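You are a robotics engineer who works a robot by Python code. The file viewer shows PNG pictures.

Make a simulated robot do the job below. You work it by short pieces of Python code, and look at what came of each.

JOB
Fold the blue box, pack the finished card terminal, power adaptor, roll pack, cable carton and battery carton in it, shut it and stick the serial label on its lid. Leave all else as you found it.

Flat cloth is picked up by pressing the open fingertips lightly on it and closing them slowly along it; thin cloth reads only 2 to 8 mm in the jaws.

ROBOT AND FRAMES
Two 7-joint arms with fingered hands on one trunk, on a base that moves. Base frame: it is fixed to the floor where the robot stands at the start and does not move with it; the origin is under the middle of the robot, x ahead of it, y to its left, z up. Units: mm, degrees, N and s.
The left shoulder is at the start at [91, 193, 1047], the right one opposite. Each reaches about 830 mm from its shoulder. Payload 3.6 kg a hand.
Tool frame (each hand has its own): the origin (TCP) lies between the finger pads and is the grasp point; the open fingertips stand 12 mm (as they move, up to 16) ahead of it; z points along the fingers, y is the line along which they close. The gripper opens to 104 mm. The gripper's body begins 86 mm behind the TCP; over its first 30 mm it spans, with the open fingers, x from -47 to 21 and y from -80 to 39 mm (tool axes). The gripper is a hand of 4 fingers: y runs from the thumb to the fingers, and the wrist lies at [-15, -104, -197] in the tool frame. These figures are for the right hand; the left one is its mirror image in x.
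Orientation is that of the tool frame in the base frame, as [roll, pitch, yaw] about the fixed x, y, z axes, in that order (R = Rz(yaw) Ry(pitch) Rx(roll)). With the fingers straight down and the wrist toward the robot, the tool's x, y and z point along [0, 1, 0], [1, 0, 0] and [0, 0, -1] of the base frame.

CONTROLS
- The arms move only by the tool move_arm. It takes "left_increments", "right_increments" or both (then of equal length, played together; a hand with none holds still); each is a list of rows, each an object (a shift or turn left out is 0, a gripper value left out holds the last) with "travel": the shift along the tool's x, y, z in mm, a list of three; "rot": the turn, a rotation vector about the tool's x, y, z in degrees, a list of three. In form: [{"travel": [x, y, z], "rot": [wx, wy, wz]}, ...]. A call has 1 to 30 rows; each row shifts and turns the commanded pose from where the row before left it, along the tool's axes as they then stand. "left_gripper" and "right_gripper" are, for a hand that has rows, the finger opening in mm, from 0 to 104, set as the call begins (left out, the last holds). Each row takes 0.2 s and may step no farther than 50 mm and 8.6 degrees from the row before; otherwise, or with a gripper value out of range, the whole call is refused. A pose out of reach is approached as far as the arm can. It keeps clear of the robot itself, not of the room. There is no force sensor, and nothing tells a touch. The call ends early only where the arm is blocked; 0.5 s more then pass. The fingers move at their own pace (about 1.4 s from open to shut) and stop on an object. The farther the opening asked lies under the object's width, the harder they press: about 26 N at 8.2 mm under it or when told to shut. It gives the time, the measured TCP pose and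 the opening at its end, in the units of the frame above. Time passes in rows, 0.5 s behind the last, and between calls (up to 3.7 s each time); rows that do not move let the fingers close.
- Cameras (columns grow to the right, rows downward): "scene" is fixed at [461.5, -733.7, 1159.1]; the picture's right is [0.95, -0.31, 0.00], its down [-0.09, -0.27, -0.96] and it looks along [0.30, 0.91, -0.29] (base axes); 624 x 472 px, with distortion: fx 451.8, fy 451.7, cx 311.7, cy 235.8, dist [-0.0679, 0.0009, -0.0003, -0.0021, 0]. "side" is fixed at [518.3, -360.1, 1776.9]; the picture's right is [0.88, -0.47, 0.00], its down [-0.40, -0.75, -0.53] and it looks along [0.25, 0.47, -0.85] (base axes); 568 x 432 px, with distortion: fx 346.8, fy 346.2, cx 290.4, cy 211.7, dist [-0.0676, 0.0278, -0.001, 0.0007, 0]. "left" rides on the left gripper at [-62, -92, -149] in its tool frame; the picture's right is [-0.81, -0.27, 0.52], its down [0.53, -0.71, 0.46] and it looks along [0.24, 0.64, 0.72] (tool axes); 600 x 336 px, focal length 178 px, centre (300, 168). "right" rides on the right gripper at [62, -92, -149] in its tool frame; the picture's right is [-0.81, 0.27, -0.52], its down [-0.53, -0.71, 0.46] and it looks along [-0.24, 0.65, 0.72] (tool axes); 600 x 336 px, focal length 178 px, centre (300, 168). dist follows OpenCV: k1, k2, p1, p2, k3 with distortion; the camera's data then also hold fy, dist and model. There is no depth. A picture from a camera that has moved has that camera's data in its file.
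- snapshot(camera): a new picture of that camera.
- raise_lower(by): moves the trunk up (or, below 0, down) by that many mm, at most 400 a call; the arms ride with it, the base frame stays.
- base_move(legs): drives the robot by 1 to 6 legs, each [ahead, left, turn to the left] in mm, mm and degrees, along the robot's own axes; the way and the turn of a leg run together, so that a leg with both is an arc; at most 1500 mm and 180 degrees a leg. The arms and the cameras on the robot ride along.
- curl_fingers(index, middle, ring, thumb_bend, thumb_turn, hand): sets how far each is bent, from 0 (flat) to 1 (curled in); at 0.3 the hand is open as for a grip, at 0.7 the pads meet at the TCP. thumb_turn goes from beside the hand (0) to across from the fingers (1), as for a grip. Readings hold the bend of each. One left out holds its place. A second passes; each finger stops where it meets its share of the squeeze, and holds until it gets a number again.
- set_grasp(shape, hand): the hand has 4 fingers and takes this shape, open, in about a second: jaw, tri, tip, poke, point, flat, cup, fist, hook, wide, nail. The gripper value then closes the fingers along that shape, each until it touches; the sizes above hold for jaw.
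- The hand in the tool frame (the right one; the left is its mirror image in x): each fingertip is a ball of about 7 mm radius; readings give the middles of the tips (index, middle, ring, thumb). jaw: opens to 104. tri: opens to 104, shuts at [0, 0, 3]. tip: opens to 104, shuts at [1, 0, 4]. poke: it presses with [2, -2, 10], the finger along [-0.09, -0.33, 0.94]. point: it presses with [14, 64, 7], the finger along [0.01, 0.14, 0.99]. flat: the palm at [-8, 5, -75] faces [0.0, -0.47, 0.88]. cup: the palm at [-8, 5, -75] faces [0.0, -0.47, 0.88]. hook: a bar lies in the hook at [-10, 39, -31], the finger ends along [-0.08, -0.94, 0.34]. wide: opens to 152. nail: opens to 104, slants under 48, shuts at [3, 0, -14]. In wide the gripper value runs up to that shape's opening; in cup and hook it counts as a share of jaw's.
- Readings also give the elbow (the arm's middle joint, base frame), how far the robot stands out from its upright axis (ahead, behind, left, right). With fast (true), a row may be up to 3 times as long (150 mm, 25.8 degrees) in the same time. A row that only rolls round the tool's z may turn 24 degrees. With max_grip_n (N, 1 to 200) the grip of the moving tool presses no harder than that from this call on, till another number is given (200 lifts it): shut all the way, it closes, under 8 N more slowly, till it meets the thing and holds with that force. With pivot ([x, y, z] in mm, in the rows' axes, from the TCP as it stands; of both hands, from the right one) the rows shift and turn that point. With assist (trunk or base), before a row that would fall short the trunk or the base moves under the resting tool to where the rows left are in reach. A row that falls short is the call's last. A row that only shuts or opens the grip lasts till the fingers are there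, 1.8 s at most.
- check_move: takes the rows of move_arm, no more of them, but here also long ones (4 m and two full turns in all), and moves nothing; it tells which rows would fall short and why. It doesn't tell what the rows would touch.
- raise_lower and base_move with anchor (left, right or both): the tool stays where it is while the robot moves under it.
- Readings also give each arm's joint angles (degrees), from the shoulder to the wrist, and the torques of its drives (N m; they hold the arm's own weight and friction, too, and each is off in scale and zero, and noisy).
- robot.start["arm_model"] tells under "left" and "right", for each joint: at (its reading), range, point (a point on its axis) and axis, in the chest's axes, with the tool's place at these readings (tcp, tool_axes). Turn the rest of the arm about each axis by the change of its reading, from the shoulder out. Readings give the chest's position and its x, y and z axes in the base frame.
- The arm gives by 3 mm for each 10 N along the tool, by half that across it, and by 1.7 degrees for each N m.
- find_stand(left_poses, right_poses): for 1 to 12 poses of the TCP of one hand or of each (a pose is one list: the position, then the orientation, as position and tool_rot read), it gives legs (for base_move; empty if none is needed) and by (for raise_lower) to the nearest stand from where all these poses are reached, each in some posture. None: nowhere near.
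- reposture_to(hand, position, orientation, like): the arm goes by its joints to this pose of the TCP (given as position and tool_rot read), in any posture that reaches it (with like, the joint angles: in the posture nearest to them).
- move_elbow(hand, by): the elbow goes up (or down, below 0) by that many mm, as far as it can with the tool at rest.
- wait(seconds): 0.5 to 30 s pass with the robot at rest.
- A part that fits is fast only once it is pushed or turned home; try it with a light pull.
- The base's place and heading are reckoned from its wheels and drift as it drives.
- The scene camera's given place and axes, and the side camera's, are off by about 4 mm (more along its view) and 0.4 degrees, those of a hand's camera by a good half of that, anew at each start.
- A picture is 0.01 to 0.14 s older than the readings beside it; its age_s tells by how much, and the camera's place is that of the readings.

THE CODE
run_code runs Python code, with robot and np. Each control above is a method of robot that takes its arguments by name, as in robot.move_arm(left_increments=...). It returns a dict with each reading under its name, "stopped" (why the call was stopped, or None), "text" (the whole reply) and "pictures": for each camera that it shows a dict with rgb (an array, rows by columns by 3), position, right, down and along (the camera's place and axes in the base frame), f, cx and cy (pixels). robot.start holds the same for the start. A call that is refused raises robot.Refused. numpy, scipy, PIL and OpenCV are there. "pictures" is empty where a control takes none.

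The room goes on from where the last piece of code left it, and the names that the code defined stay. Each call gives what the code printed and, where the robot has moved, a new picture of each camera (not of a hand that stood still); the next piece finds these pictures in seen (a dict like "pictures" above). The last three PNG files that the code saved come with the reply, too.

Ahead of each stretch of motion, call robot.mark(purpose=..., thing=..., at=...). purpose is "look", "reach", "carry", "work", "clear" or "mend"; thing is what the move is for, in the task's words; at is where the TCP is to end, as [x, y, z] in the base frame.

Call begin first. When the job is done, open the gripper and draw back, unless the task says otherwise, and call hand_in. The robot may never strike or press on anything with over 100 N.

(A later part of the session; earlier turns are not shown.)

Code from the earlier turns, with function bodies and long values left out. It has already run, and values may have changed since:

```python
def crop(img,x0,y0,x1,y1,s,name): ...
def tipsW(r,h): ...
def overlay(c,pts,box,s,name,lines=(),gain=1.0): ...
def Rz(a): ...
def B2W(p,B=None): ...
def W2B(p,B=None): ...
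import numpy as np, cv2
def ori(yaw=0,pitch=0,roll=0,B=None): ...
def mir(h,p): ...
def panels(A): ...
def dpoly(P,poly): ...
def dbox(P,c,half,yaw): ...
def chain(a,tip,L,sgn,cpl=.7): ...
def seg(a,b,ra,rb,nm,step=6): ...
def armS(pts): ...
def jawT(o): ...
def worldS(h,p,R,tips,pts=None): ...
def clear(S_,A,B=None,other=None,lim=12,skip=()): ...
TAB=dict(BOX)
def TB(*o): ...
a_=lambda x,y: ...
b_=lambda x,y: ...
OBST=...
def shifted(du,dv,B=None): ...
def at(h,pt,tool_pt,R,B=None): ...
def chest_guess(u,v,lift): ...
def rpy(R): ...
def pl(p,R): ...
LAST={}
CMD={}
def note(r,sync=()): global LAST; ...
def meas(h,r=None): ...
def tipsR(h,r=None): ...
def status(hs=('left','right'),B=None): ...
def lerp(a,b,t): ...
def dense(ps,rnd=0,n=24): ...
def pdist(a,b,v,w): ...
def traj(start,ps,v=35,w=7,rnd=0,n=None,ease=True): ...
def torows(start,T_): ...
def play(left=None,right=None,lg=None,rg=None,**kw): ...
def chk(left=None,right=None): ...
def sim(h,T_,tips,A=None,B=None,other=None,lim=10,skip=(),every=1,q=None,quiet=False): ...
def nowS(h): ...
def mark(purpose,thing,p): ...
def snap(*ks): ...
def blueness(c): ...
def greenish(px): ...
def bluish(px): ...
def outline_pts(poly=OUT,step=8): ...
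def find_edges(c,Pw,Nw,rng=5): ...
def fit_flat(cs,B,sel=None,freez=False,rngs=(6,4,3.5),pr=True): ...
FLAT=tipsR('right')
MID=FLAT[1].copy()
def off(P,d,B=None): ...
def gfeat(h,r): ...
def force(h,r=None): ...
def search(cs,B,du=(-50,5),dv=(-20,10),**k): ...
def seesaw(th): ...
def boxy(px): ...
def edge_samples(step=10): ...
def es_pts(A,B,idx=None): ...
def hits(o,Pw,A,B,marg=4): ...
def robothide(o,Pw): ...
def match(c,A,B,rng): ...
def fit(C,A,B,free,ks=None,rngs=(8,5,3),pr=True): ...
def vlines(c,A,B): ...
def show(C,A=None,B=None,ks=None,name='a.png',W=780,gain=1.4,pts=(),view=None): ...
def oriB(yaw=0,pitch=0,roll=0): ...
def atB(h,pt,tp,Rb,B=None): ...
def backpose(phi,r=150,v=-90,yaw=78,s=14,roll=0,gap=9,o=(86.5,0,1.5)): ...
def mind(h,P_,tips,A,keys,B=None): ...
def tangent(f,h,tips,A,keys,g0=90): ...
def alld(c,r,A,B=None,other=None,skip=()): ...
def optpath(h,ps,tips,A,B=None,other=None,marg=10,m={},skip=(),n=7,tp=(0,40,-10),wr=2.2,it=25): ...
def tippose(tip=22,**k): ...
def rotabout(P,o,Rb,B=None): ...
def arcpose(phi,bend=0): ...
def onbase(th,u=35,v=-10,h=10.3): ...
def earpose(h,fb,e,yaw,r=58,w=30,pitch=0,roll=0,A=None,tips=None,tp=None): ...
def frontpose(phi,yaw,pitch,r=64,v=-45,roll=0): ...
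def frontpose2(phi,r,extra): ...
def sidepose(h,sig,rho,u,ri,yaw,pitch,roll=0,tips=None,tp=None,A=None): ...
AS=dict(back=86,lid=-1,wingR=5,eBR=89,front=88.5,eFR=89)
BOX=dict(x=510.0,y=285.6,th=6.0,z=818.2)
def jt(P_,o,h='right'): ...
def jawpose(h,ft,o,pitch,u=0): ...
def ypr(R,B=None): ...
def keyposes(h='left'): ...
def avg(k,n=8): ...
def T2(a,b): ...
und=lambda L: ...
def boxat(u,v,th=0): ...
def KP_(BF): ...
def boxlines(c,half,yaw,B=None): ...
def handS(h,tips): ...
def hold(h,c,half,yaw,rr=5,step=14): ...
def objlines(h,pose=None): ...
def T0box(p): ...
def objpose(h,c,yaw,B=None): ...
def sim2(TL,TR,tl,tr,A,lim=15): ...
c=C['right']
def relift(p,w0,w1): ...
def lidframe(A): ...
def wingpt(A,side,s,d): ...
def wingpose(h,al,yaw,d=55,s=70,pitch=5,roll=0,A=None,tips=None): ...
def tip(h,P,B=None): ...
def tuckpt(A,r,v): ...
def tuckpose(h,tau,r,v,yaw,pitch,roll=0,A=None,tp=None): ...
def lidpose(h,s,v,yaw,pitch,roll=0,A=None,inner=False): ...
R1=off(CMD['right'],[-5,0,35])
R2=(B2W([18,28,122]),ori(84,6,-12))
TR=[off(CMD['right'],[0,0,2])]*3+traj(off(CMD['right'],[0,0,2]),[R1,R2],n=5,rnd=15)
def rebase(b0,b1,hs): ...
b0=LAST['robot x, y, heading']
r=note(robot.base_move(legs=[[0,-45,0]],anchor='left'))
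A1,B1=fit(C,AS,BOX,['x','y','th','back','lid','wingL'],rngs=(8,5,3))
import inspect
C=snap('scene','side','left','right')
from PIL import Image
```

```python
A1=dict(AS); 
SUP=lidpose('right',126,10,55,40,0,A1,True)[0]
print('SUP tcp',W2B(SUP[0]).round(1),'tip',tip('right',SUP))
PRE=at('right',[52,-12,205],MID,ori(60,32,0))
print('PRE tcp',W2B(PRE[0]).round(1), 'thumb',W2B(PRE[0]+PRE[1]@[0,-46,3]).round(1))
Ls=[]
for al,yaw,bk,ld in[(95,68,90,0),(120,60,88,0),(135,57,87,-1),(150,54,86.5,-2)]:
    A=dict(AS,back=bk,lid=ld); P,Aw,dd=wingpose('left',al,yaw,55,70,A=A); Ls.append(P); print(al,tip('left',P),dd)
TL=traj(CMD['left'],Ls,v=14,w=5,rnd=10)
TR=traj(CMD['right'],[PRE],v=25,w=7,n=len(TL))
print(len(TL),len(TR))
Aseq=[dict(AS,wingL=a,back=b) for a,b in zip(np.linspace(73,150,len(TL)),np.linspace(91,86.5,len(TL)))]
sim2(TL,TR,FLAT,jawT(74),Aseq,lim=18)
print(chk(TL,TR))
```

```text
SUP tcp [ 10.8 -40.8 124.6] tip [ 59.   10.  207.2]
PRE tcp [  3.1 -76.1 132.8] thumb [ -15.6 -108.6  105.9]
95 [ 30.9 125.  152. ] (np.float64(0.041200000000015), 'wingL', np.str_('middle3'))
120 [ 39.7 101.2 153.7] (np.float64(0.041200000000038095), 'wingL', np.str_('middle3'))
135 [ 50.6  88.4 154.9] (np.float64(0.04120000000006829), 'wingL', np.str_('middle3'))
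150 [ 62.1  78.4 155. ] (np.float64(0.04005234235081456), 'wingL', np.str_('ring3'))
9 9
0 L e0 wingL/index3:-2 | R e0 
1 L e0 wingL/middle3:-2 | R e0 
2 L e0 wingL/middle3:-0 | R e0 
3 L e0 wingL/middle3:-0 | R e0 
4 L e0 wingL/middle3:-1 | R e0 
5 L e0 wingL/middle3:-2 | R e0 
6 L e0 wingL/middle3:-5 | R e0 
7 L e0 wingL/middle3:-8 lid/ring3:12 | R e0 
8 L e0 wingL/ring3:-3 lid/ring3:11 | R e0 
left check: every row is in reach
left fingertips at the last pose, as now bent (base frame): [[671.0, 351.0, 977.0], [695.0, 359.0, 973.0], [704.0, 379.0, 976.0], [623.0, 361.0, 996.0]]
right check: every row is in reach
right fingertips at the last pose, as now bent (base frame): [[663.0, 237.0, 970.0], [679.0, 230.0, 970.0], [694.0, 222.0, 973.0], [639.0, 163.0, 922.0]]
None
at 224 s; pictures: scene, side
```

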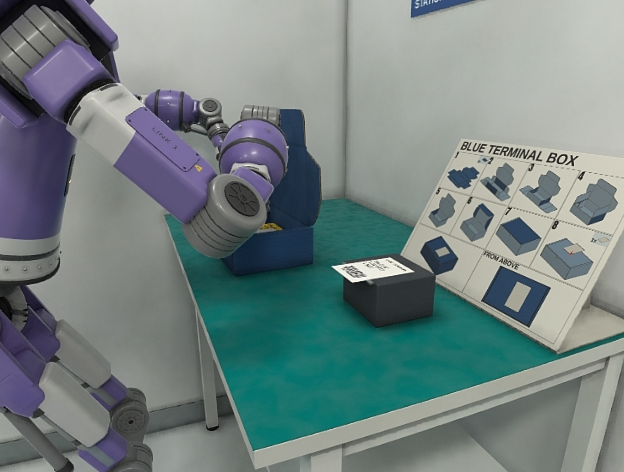

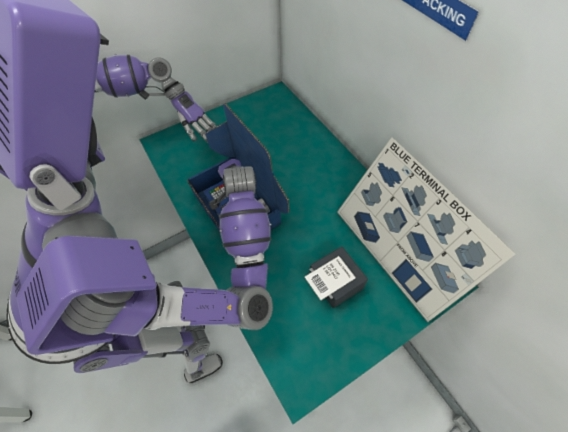

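```python
mark('work','left wing of the blue box lid',TL[-1])
r=play(left=TL,right=TR,max_grip_n=200)
print(r['stopped']); status()
C=snap('scene','side','left','right')
A=dict(AS,wingL=145,back=87,lid=-1)
show(C,A,BOX)
```

```text
None
left tcp [ -8.2 159.  125.9] meas-cmd [-0.8  2.5 -1.1] rot [-0.2 -0.   0.6] flat open 96.2 bend [0.0, 0.0, 0.0, 0.7, 0.0]
   tips [[37.7, 76.9, 158.6], [60.9, 83.2, 151.0], [74.0, 102.3, 158.1], [-8.2, 92.5, 178.2]] tool [[12.2, 95.8, -24.1], [-10.2, 103.9, -15.8], [-32.1, 97.1, -23.6], [39.8, 57.9, -47.2]]
   q [ -1 112  -9 125 129 -12 -49] tq [8.9, 7.97, 6.53, 0.13, 0.35, 0.61, 0.27] elbow [-285.   345.8  495. ]
right tcp [ -0.3 -71.8 131.6] meas-cmd [-3.4  4.3 -1.2] rot [ 0.  -0.1  0.1] jaw open 74.3 bend [0.41, 0.41, 0.41, 0.42, 0.99]
   tips [[14.8, -33.8, 152.4], [29.2, -42.4, 152.7], [43.2, -52.8, 155.5], [-19.7, -104.5, 104.5]] tool [[5.8, 45.4, 3.9], [-11.0, 45.3, 3.5], [-28.3, 45.1, 0.1], [0.6, -46.6, 2.8]]
   q [ 37  32 -34 126  55 -48 -17] tq [7.2, 2.15, 4.45, 3.85, 0.01, 0.71, 0.09] elbow [-271.4 -478.5  142.4]
t 225.8 chest [-380.2 -134.8  409.2] bow 23.1 base [248.1, 137.3, 3.9]
at 226 s; pictures: scene, right, left, side, a.png
```

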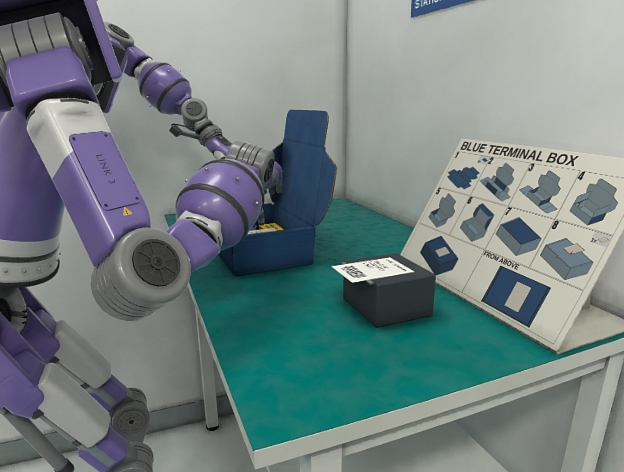

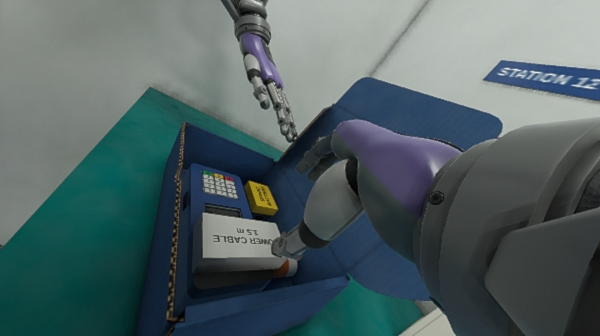

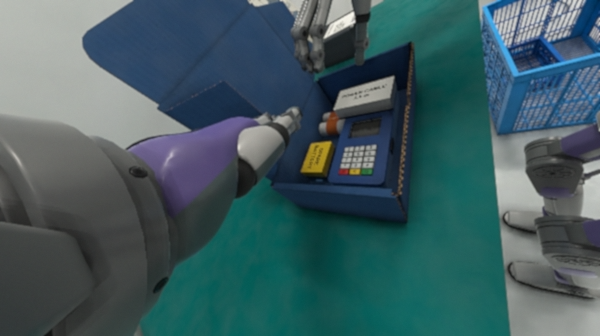

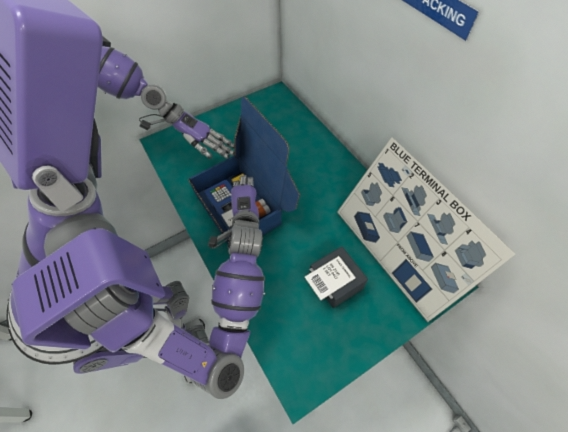

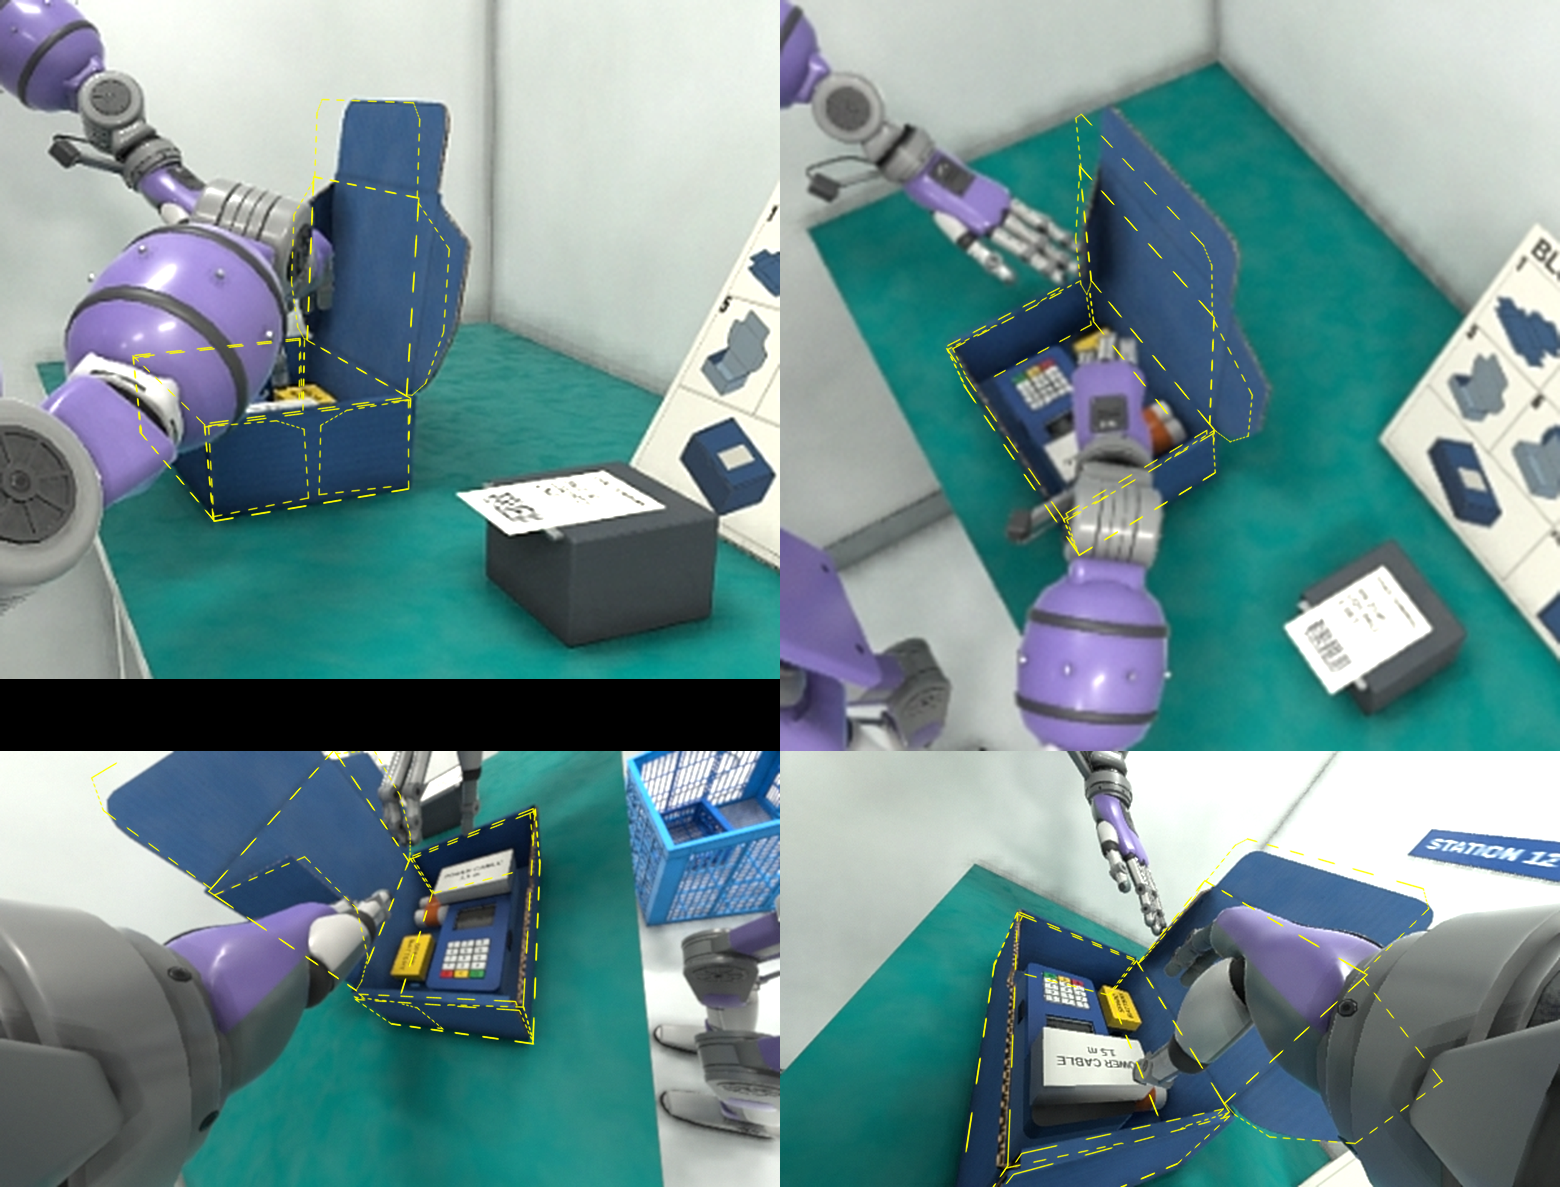

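```python
for a0 in [dict(wingL=130,back=86.5,lid=-7),dict(wingL=138,back=87,lid=-8)]:
    A=dict(AS,**a0)
    res=fit(C,A,BOX,['back','lid','wingL','tuck','wingR'])
print(type(res)); 
A=res[0] if isinstance(res,tuple) else res
show(C,A,BOX)
```

```text
back=86.3(0.6) lid=-6.9(1.0) wingL=141.7(0.8) tuck=2.7(1.1) wingR=4.5(0.8) n [182, 313, 267, 217] med 1.20
back=86.3(0.6) lid=-6.8(1.0) wingL=141.7(0.8) tuck=2.6(1.1) wingR=4.5(0.9) n [181, 317, 268, 218] med 1.21
<class 'tuple'>
at 226 s; pictures: a.png
```

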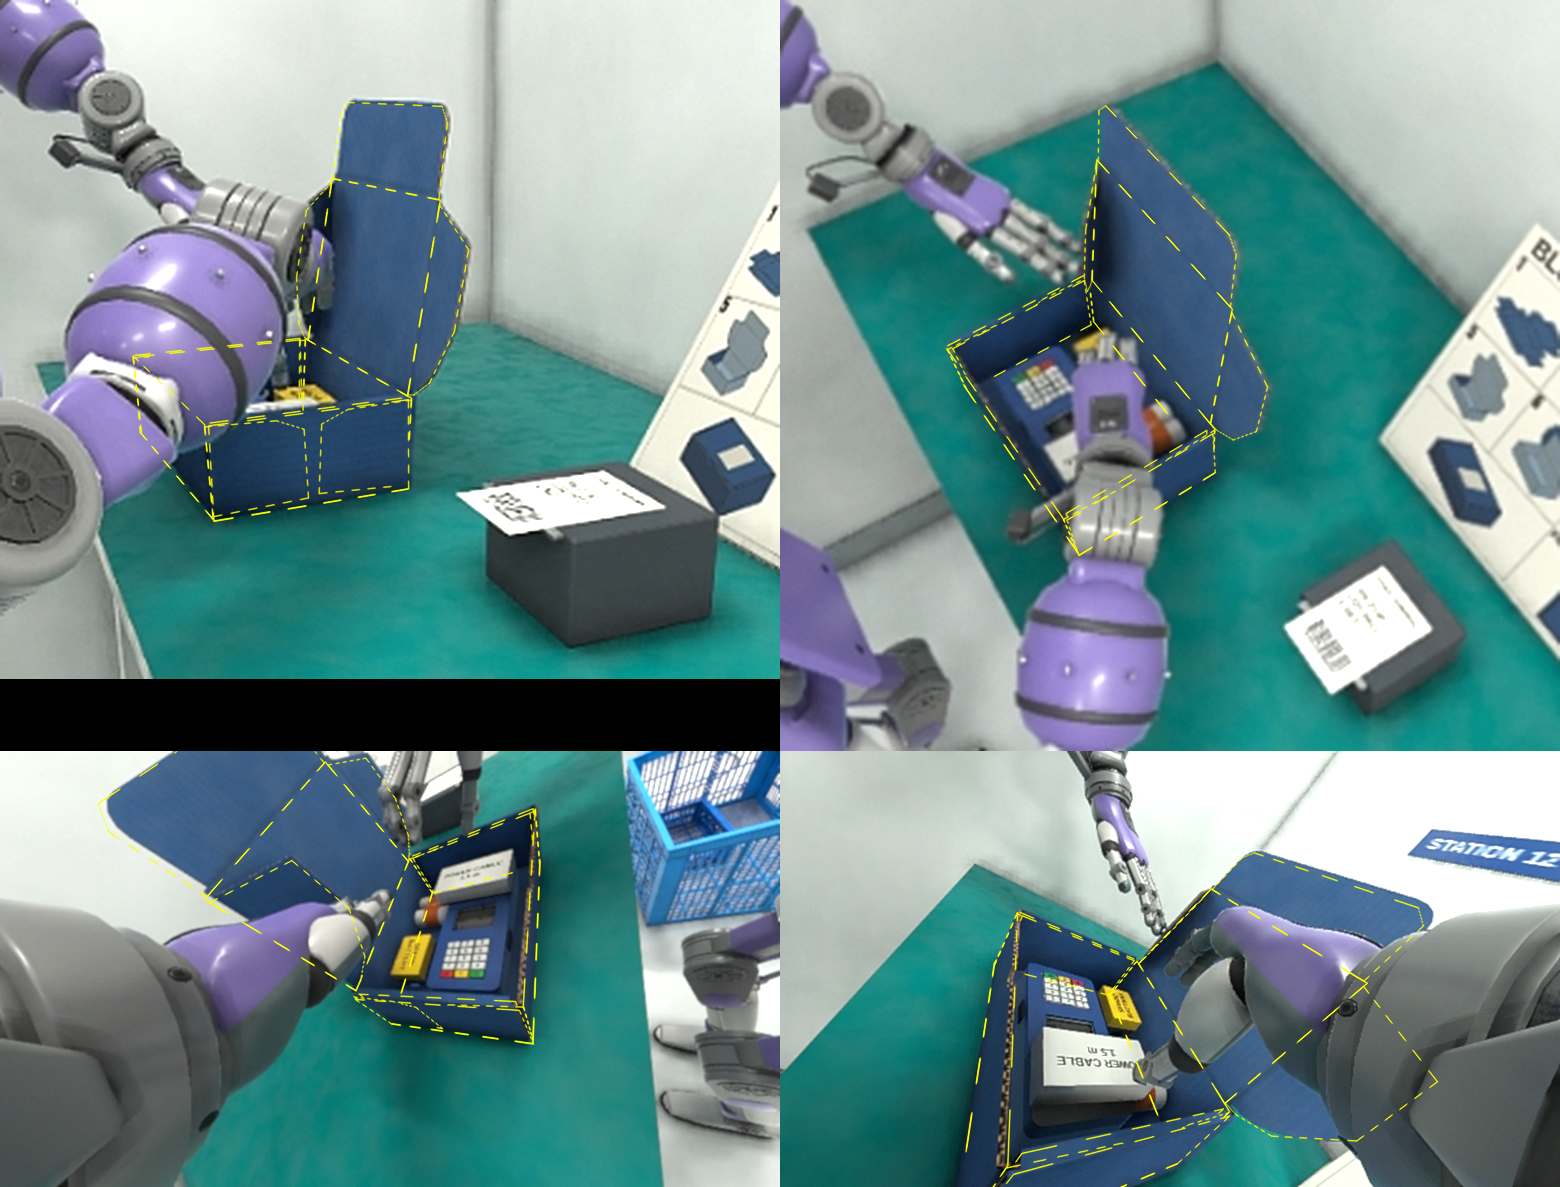

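```python
AS.update(back=86.3,lid=-7,wingL=142,tuck=2.6,wingR=4.5)
P,Aw,dd=wingpose('left',153,52,54,68,A=dict(AS,lid=-9)); print(tip('left',P),tip('left',CMD['left']),dd)
TL=traj(CMD['left'],[P],v=6,w=5); print(len(TL))
sim('left',TL,FLAT,Aw,lim=10)
mark('work','left wing of the blue box lid',TL[-1])
r=play(left=TL); print(r['stopped'])
mark('reach','lid of the blue box',CMD['right'])
r=note(robot.set_grasp(shape='flat',hand='right'))
status()
C=snap('scene','side','left','right')
res=fit(C,dict(AS,wingL=149,lid=-9),BOX,['back','lid','wingL','tuck','wingR'])
show(C,res[0],BOX)
```

```text
[ 74.3  77.3 155.5] [ 62.1  78.4 155. ] (np.float64(0.04035562058177877), 'wingL', np.str_('ring3'))
3
0 e0 [ 23  35  18 125  70 -94 -31] wingL/ring3:7
1 e0 [ 24  35  18 125  69 -94 -31] wingL/ring3:3
2 e0 [ 24  35  17 125  69 -93 -30] wingL/ring3:0
None
left tcp [  2.1 156.1 126.5] meas-cmd [-0.1  3.2 -1. ] rot [-0.2 -0.4 -0.1] flat open 96.2 bend [0.0, 0.0, 0.0, 0.7, 0.0]
   tips [[49.5, 75.1, 159.5], [76.2, 78.7, 160.9], [85.3, 101.2, 159.2], [3.2, 89.6, 178.8]] tool [[12.2, 95.8, -24.1], [-11.1, 109.4, -24.2], [-32.1, 97.1, -23.6], [39.8, 57.9, -47.2]]
   q [ -4 114  -6 124 130 -10 -47] tq [9.13, 7.95, 6.85, -0.77, 0.38, 0.82, 0.31] elbow [-277.8  343.4  500.6]
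right tcp [ -0.5 -72.  131.7] meas-cmd [-3.5  4.1 -1.1] rot [-0.  -0.1  0.1] flat open 96.2 bend [0.02, 0.04, 0.03, 0.73, 0.17]
   tips [[23.7, -8.0, 200.6], [46.5, -9.7, 198.2], [61.8, -26.9, 200.0], [-31.3, -30.5, 197.3]] tool [[10.9, 93.8, -22.6], [-9.7, 100.9, -15.3], [-31.6, 95.7, -20.7], [47.3, 52.3, -44.8]]
   q [ 37  32 -34 126  55 -48 -17] tq [7.08, 1.98, 3.78, 4.17, 0.24, 0.92, 0.01] elbow [-271.4 -478.5  142.4]
t 227.8 chest [-380.2 -135.1  409.2] bow 23.1 base [248.1, 137.3, 3.9]
back=80.2(0.6) lid=-4.5(0.9) wingL=144.2(1.3) tuck=8.7(1.7) wingR=12.0(0.9) n [198, 242, 199, 144] med 1.53
at 228 s; pictures: scene, right, left, side, a.png
```

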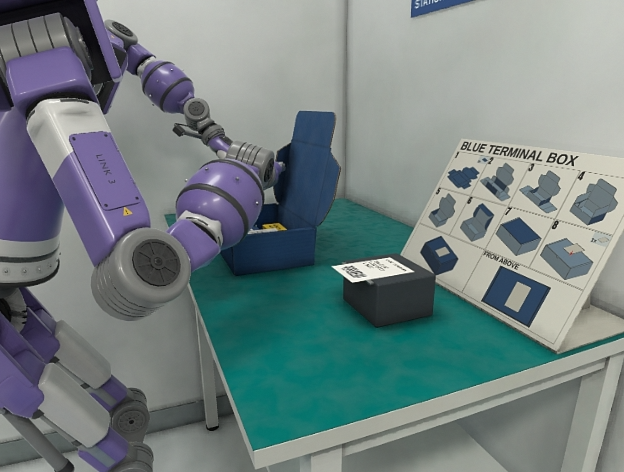

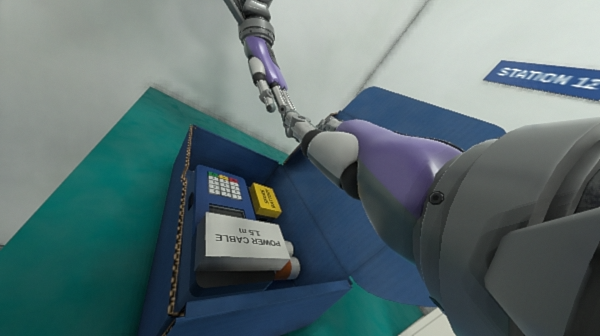

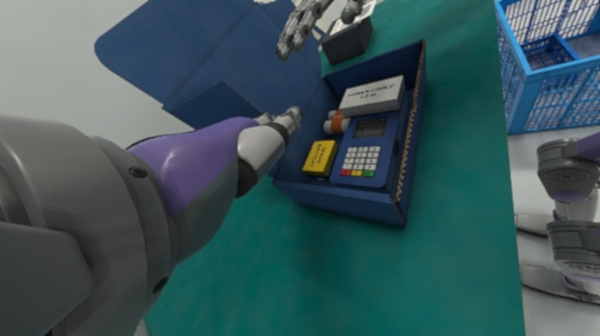

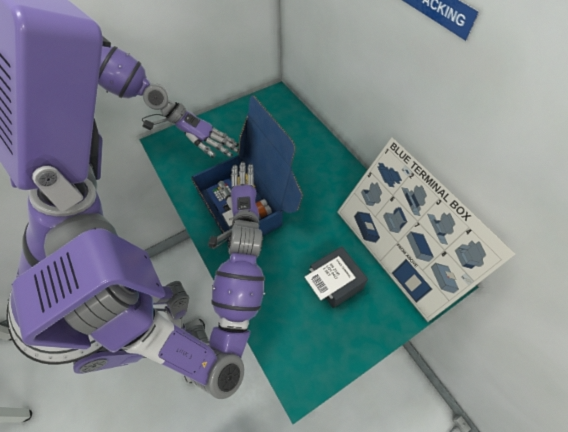

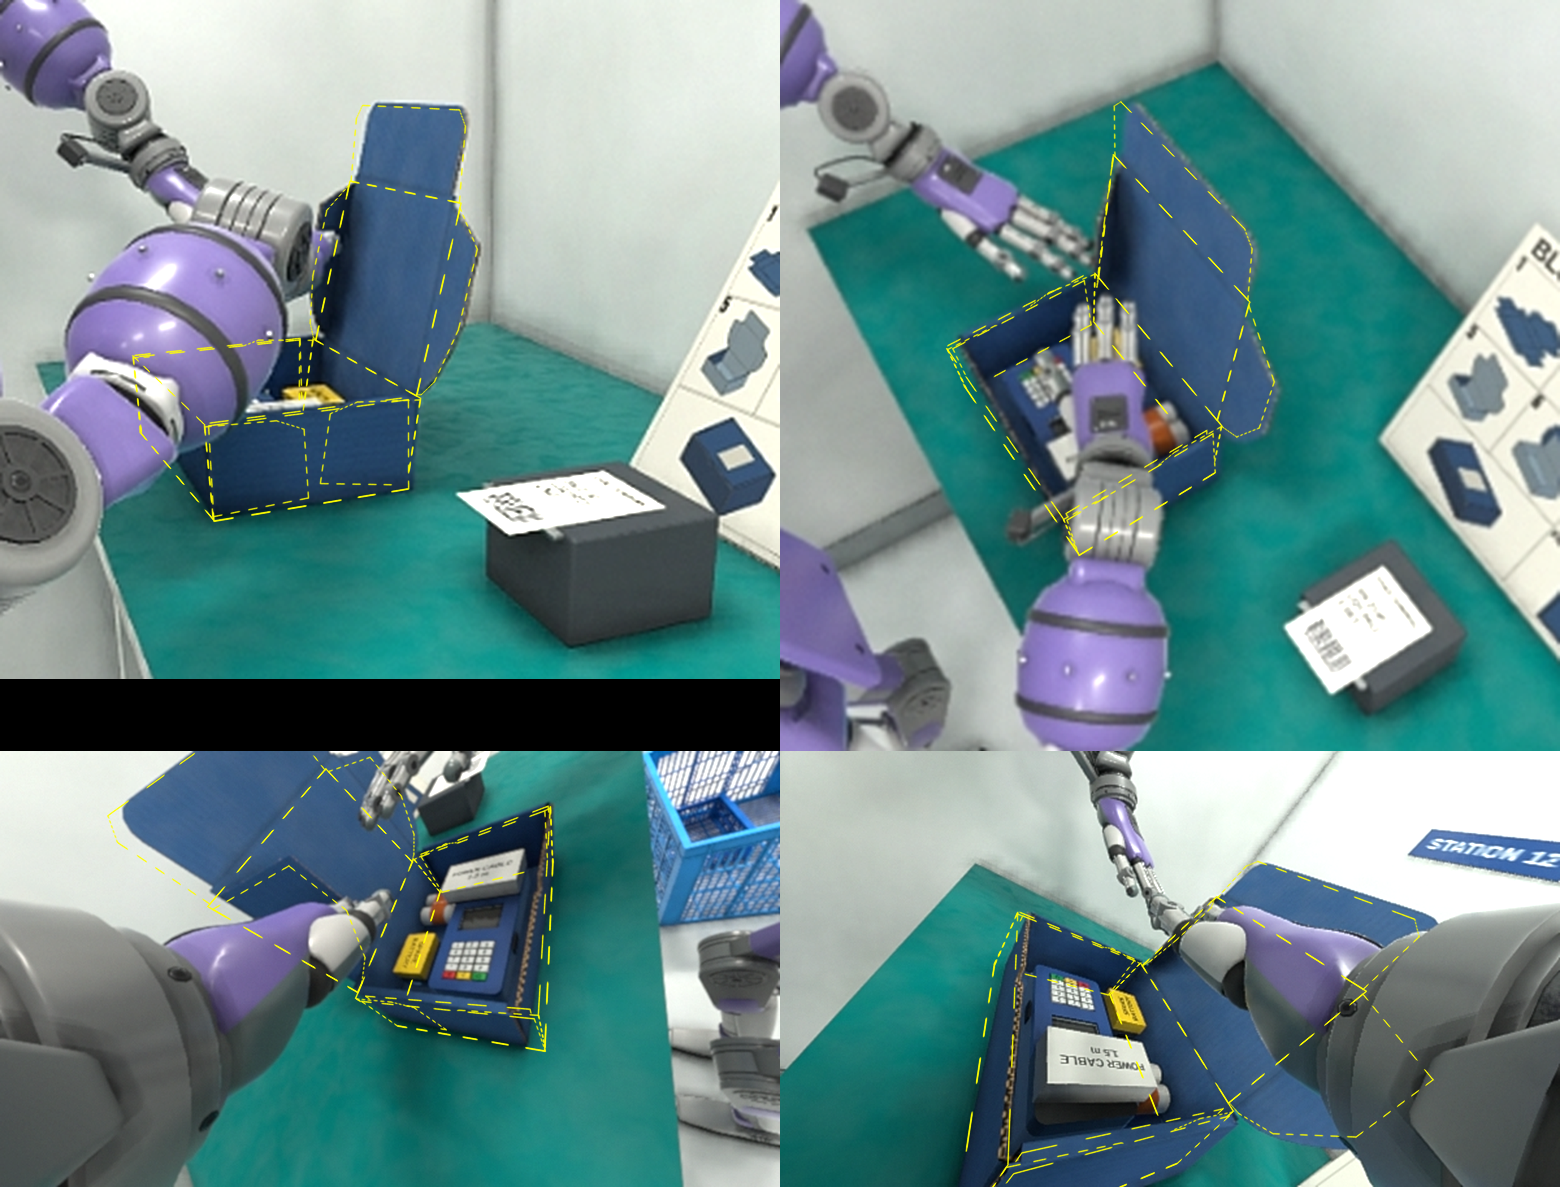

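```python
B0=dict(BOX,x=BOX['x']+6,y=BOX['y']+0,th=BOX['th']-1.5)
res=fit(C,dict(AS,wingL=143,lid=-9),B0,['x','y','th','back','lid','wingL','tuck','wingR'])
res=fit(C,res[0],res[1],['x','y','th','back','lid','wingL','tuck','wingR'])
print(res[1])
show(C,res[0],res[1])
```

```text
x=649.1(0.2) y=266.4(0.2) th=4.1(0.1) back=84.2(0.6) lid=-6.6(1.0) wingL=139.4(1.0) tuck=1.4(1.2) wingR=4.4(0.9) n [226, 325, 258, 219] med 1.02
x=649.0(0.2) y=266.3(0.2) th=4.0(0.1) back=83.1(0.6) lid=-5.0(0.9) wingL=139.1(1.0) tuck=0.6(1.1) wingR=4.7(0.9) n [228, 320, 261, 212] med 1.03
{'x': np.float64(649.0272624129528), 'y': np.float64(266.32935434149897), 'th': np.float64(4.006936035365159), 'z': 818.2}
at 228 s; pictures: a.png
```

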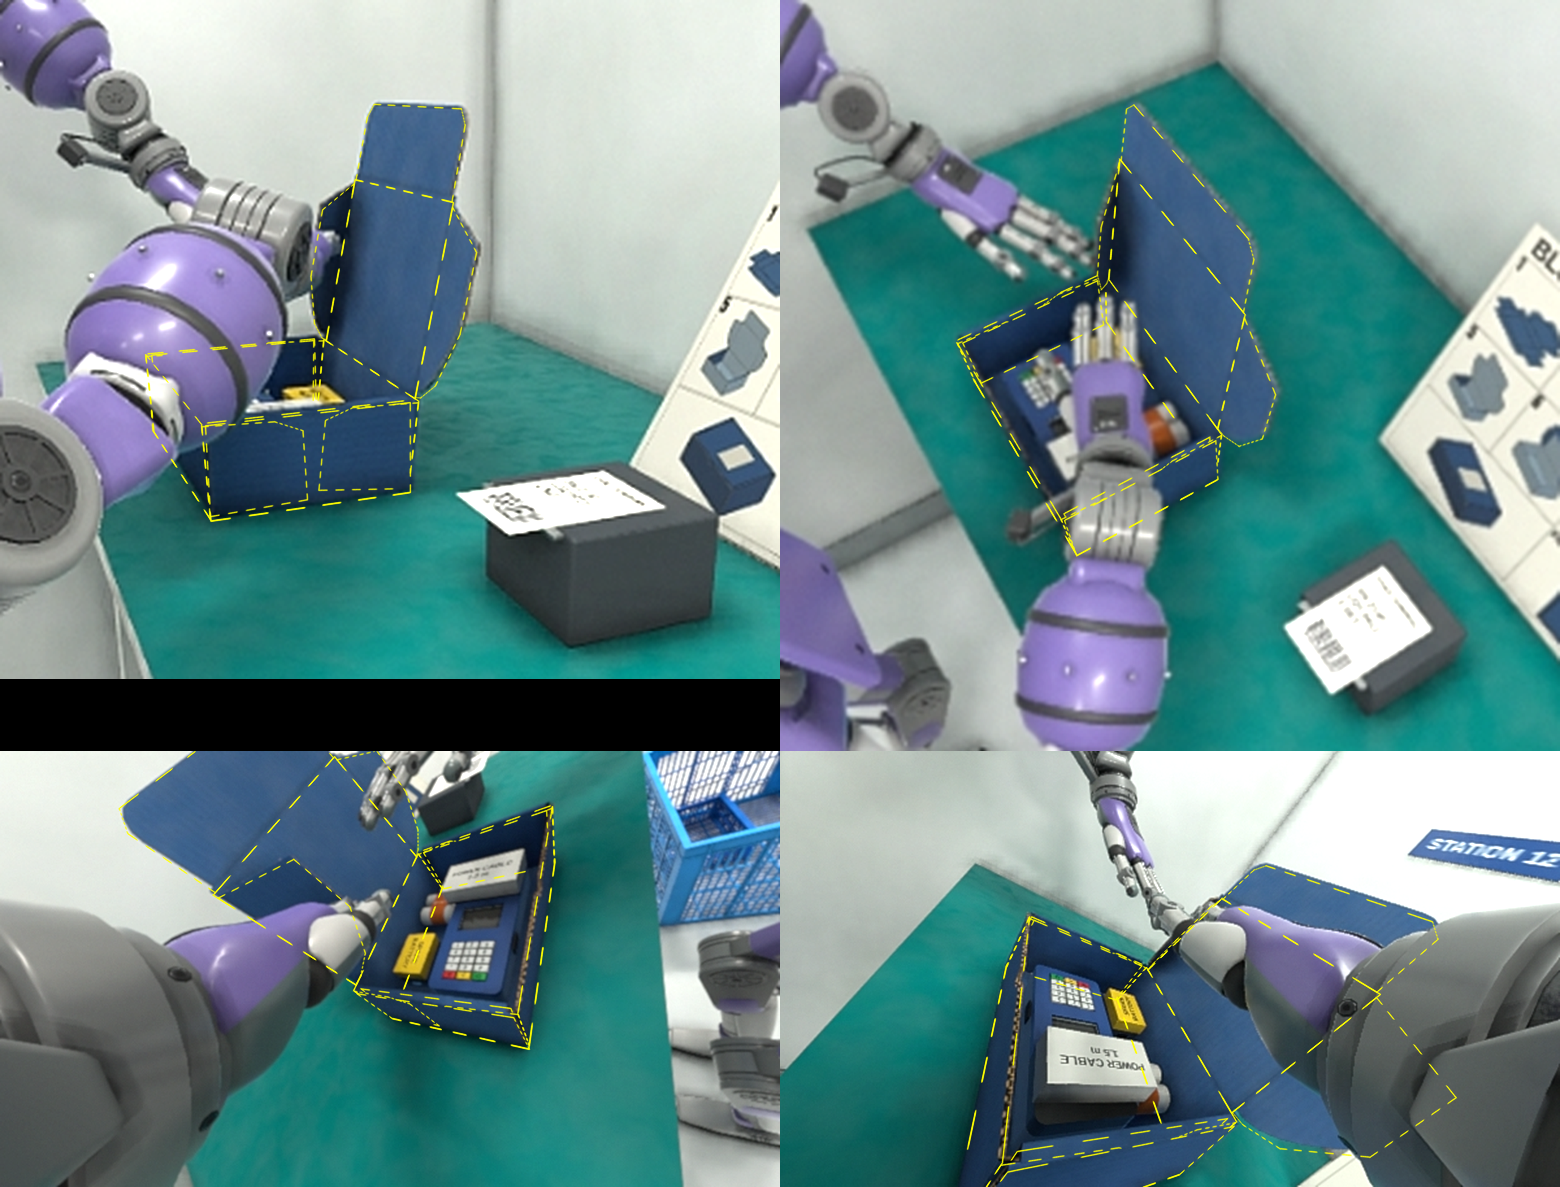

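```python
BOXold=dict(BOX)
BOX.update({k:float(res[1][k]) for k in('x','y','th')})
AS.update(back=84,lid=-6,wingL=140,tuck=1,wingR=4.5)
status()
o,es,en=lidframe(AS); a=np.radians(AS['wingL']); ed=np.array([0,1,0])*np.cos(a)+en*np.sin(a); n=np.array([0,1,0])*np.sin(a)-en*np.cos(a)
for t in tipsW('left'):
    q=W2B(np.array(t))-o-np.array([0,121,0]); print('s %.1f d %.1f n %.1f'%(q@es,q@ed,q@n))
print(ypr(CMD['left'][1]))
c=C['left']; crop(c['rgb'],130,40,370,220,5,'/tmp/c1.png')
c=C['side']; crop(c['rgb'],170,85,320,235,7,'/tmp/c2.png')
c=C['right']; crop(c['rgb'],230,60,400,200,6,'/tmp/c3.png')
```

```text
left tcp [-12.4 159.7 126.5] meas-cmd [-0.3  3.2 -1. ] rot [-0.2 -0.4 -0.1] flat open 96.2 bend [0.0, 0.0, 0.0, 0.7, 0.0]
   tips [[39.7, 81.6, 159.5], [66.1, 86.7, 160.9], [73.9, 109.7, 159.2], [-7.4, 93.4, 178.8]] tool [[12.2, 95.8, -24.1], [-11.1, 109.4, -24.2], [-32.1, 97.1, -23.6], [39.8, 57.9, -47.2]]
   q [ -4 114  -6 124 130 -10 -47] tq [9.13, 7.95, 6.85, -0.77, 0.38, 0.82, 0.31] elbow [-277.8  343.4  500.6]
right tcp [ -1.8 -68.2 131.7] meas-cmd [-3.8  3.9 -1.1] rot [-0.  -0.1  0.1] flat open 96.2 bend [0.02, 0.04, 0.03, 0.73, 0.17]
   tips [[18.6, -2.8, 200.6], [41.5, -3.2, 198.2], [57.8, -19.5, 200.0], [-35.0, -28.5, 197.3]] tool [[10.9, 93.8, -22.6], [-9.7, 100.9, -15.3], [-31.6, 95.7, -20.7], [47.3, 52.3, -44.8]]
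   q [ 37  32 -34 126  55 -48 -17] tq [7.08, 1.98, 3.78, 4.17, 0.24, 0.92, 0.01] elbow [-271.4 -478.5  142.4]
t 227.8 chest [-380.2 -135.1  409.2] bow 23.1 base [248.1, 137.3, 3.9]
Traceback (most recent call last):
  File "code143", line 6, in <module>
    for t in tipsW('left'):
             ~~~~~^^^^^^^^
TypeError: tipsW() missing 1 required positional argument: 'h'
at 228 s; pictures: none, as the robot has not moved
```

```python
for t in tipsW(LAST,'left'):
    q=W2B(np.array(t))-o-np.array([0,121,0]); print('s %.1f d %.1f n %.1f'%(q@es,q@ed,q@n))
print(ypr(CMD['left'][1]))
c=C['left']; crop(c['rgb'],130,40,370,220,5,'/tmp/c1.png')
c=C['side']; crop(c['rgb'],170,85,320,235,7,'/tmp/c2.png')
c=C['right']; crop(c['rgb'],230,60,400,200,6,'/tmp/c3.png')
```

```text
s 64.7 d 75.4 n 28.5
s 71.6 d 55.0 n 12.2
s 71.6 d 32.2 n 20.9
s 73.8 d 98.5 n 74.4
[-49.   5.   0.]
at 228 s; pictures: c1.png, c2.png, c3.png
```

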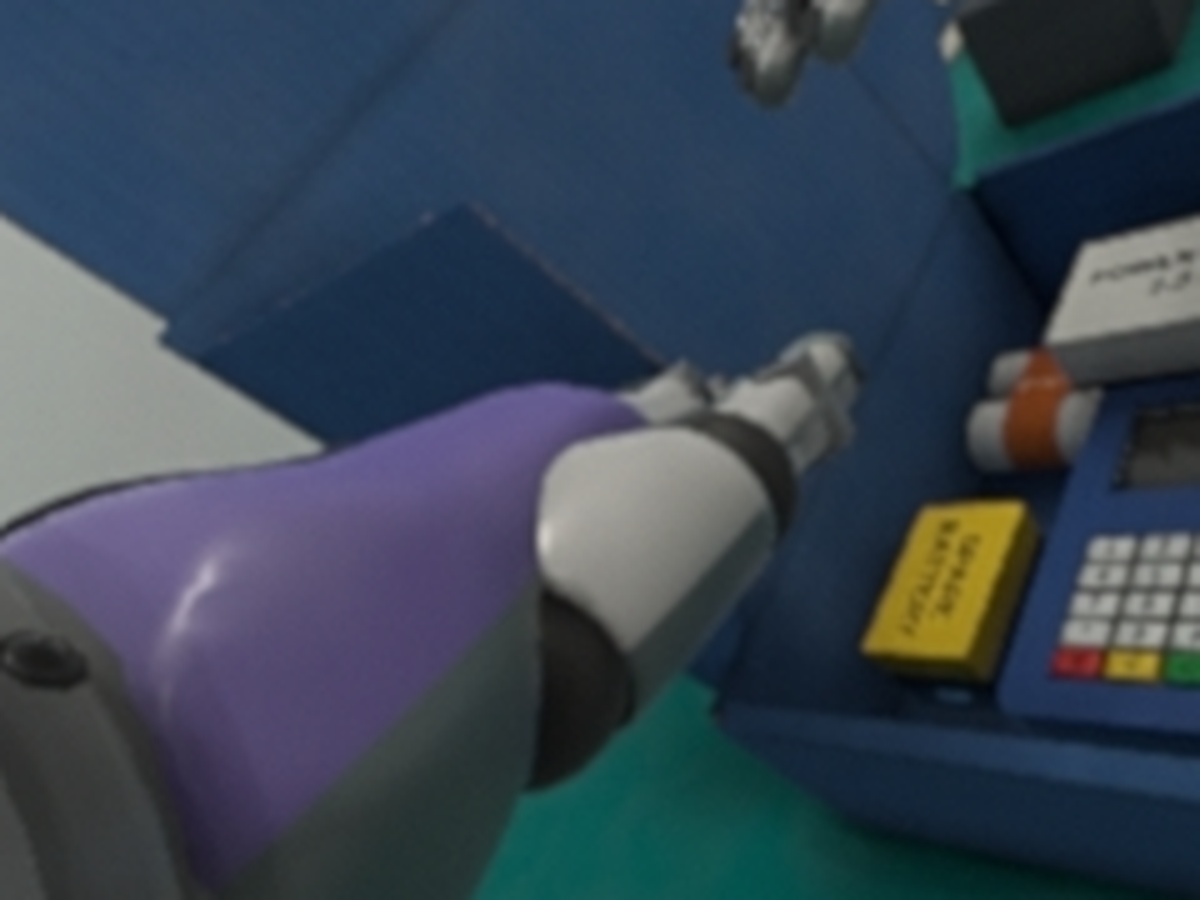

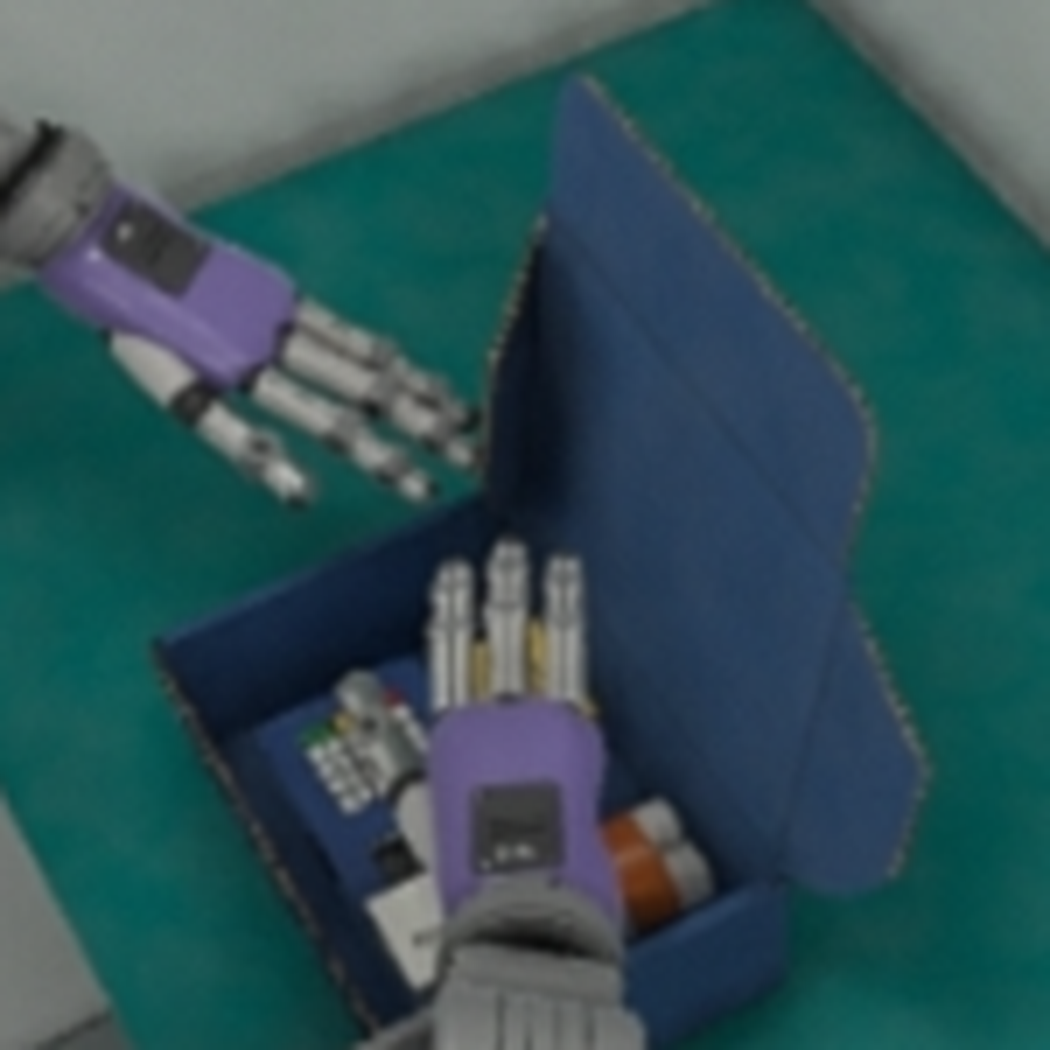

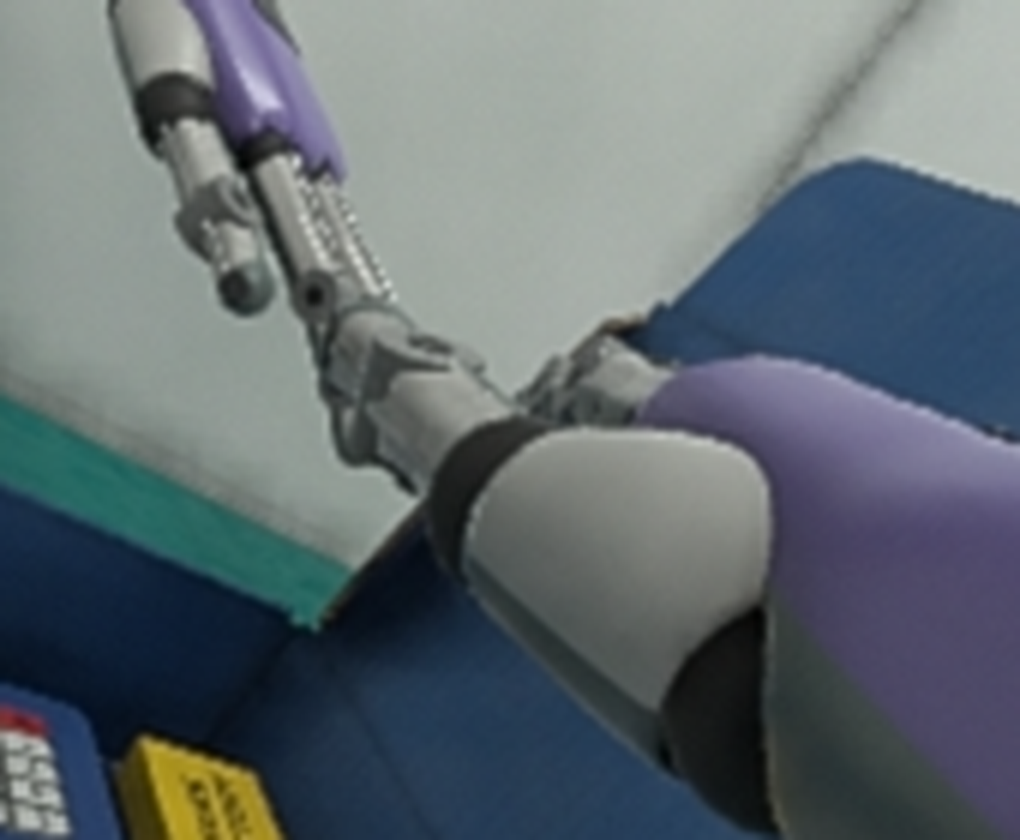

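```python
def upd_items():
    # packed items ride with the box
    for k,(c,hf,yaw) in dict(terminal=((-23,-3.5,24),(42,99,21),0),adaptor=((52,49,15),(21,31.5,12),0),rolls=((51,-54,17.5),(28.5,29,14.5),0),cable=((-18,-61,57),(47.5,25,12.3),0),battery=((52,49,37),(22,32,9.3),0)).items():
        OBST[k]=(tuple(W2B(B2W(c),TAB)),hf,BOX['th']-TAB['th'])
upd_items()
Ar=dict(AS,back=86.5,lid=-4,wingL=90,tuck=1)
SUP=lidpose('right',130,10,55,40,0,dict(Ar,back=91,lid=1),True)[0]; print('SUP',tip('right',SUP),'now',tip('right',CMD['right']),ypr(CMD['right'][1]))
TK0=tuckpose('left',-12,56,88,90,18,A=Ar)[0]; print('TK0',tip('left',TK0))
Ls=[at('left',[40,112,165],MID,ori(-58,7,0)),at('left',[42,146,200],MID,ori(-68,11,0)),at('left',[85,156,270],MID,ori(-80,15,0)),at('left',[138,145,304],MID,ori(-88,18,0))]
TL=traj(CMD['left'],Ls,v=32,w=6,rnd=25); print(len(TL))
sim('left',TL,FLAT,Ar,lim=14)
TR=traj(CMD['right'],[SUP],v=10,w=3,n=len(TL))
sim('right',TR,FLAT,Ar,lim=14,every=3)
sim2(TL,TR,FLAT,FLAT,Ar,lim=5)
chk(TL,TR)
```

```text
SUP [ 58.8  10.  211.1] now [ 47.1  -5.2 205. ] [63. 32.  0.]
TK0 [162.3  88.  290.5]
10
0 e0 [ 24  35  19 123  72 -94 -34] wingL/middle1:-8
1 e0 [ 25  37  23 118  78 -98 -42] wingL/middle2:-9
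2 e0 [  28   39   24  111   84 -101  -49] wingL/middle3:-3
3 e0 [  34   42   22  103   89 -104  -55] wingL/middle3:13
4 e0 [  43   45   17   94   92 -107  -59] 
5 e0 [  52   46   11   86   95 -109  -62] 
6 e0 [  62   47    3   76   96 -112  -67] 
7 e0 [  73   47   -7   65   98 -112  -72] 
8 e0 [  86   45  -21   51  100 -112  -79] 
9 e0 [  91   45  -27   45  102 -112  -83] 
0 e0 [ 31  21 -24 126  55 -58 -26] 
3 e0 [ 29  21 -26 126  51 -52 -24] 
6 e0 [ 28  20 -28 125  47 -47 -22] 
9 e0 [ 27  20 -30 125  43 -42 -20] 
0 L e0 wingL/middle1:-8 | R e0 
1 L e0 wingL/middle2:-9 | R e0 
2 L e0 wingL/middle3:-3 | R e0 
left check: every row is in reach
left fingertips at the last pose, as now bent (base frame): [[753.0, 433.0, 1122.0], [777.0, 423.0, 1126.0], [797.0, 435.0, 1123.0], [720.0, 474.0, 1132.0]]
right check: every row is in reach
right fingertips at the last pose, as now bent (base frame): [[680.0, 284.0, 1023.0], [704.0, 283.0, 1022.0], [718.0, 264.0, 1022.0], [625.0, 263.0, 1013.0]]
at 228 s; pictures: scene, side
```

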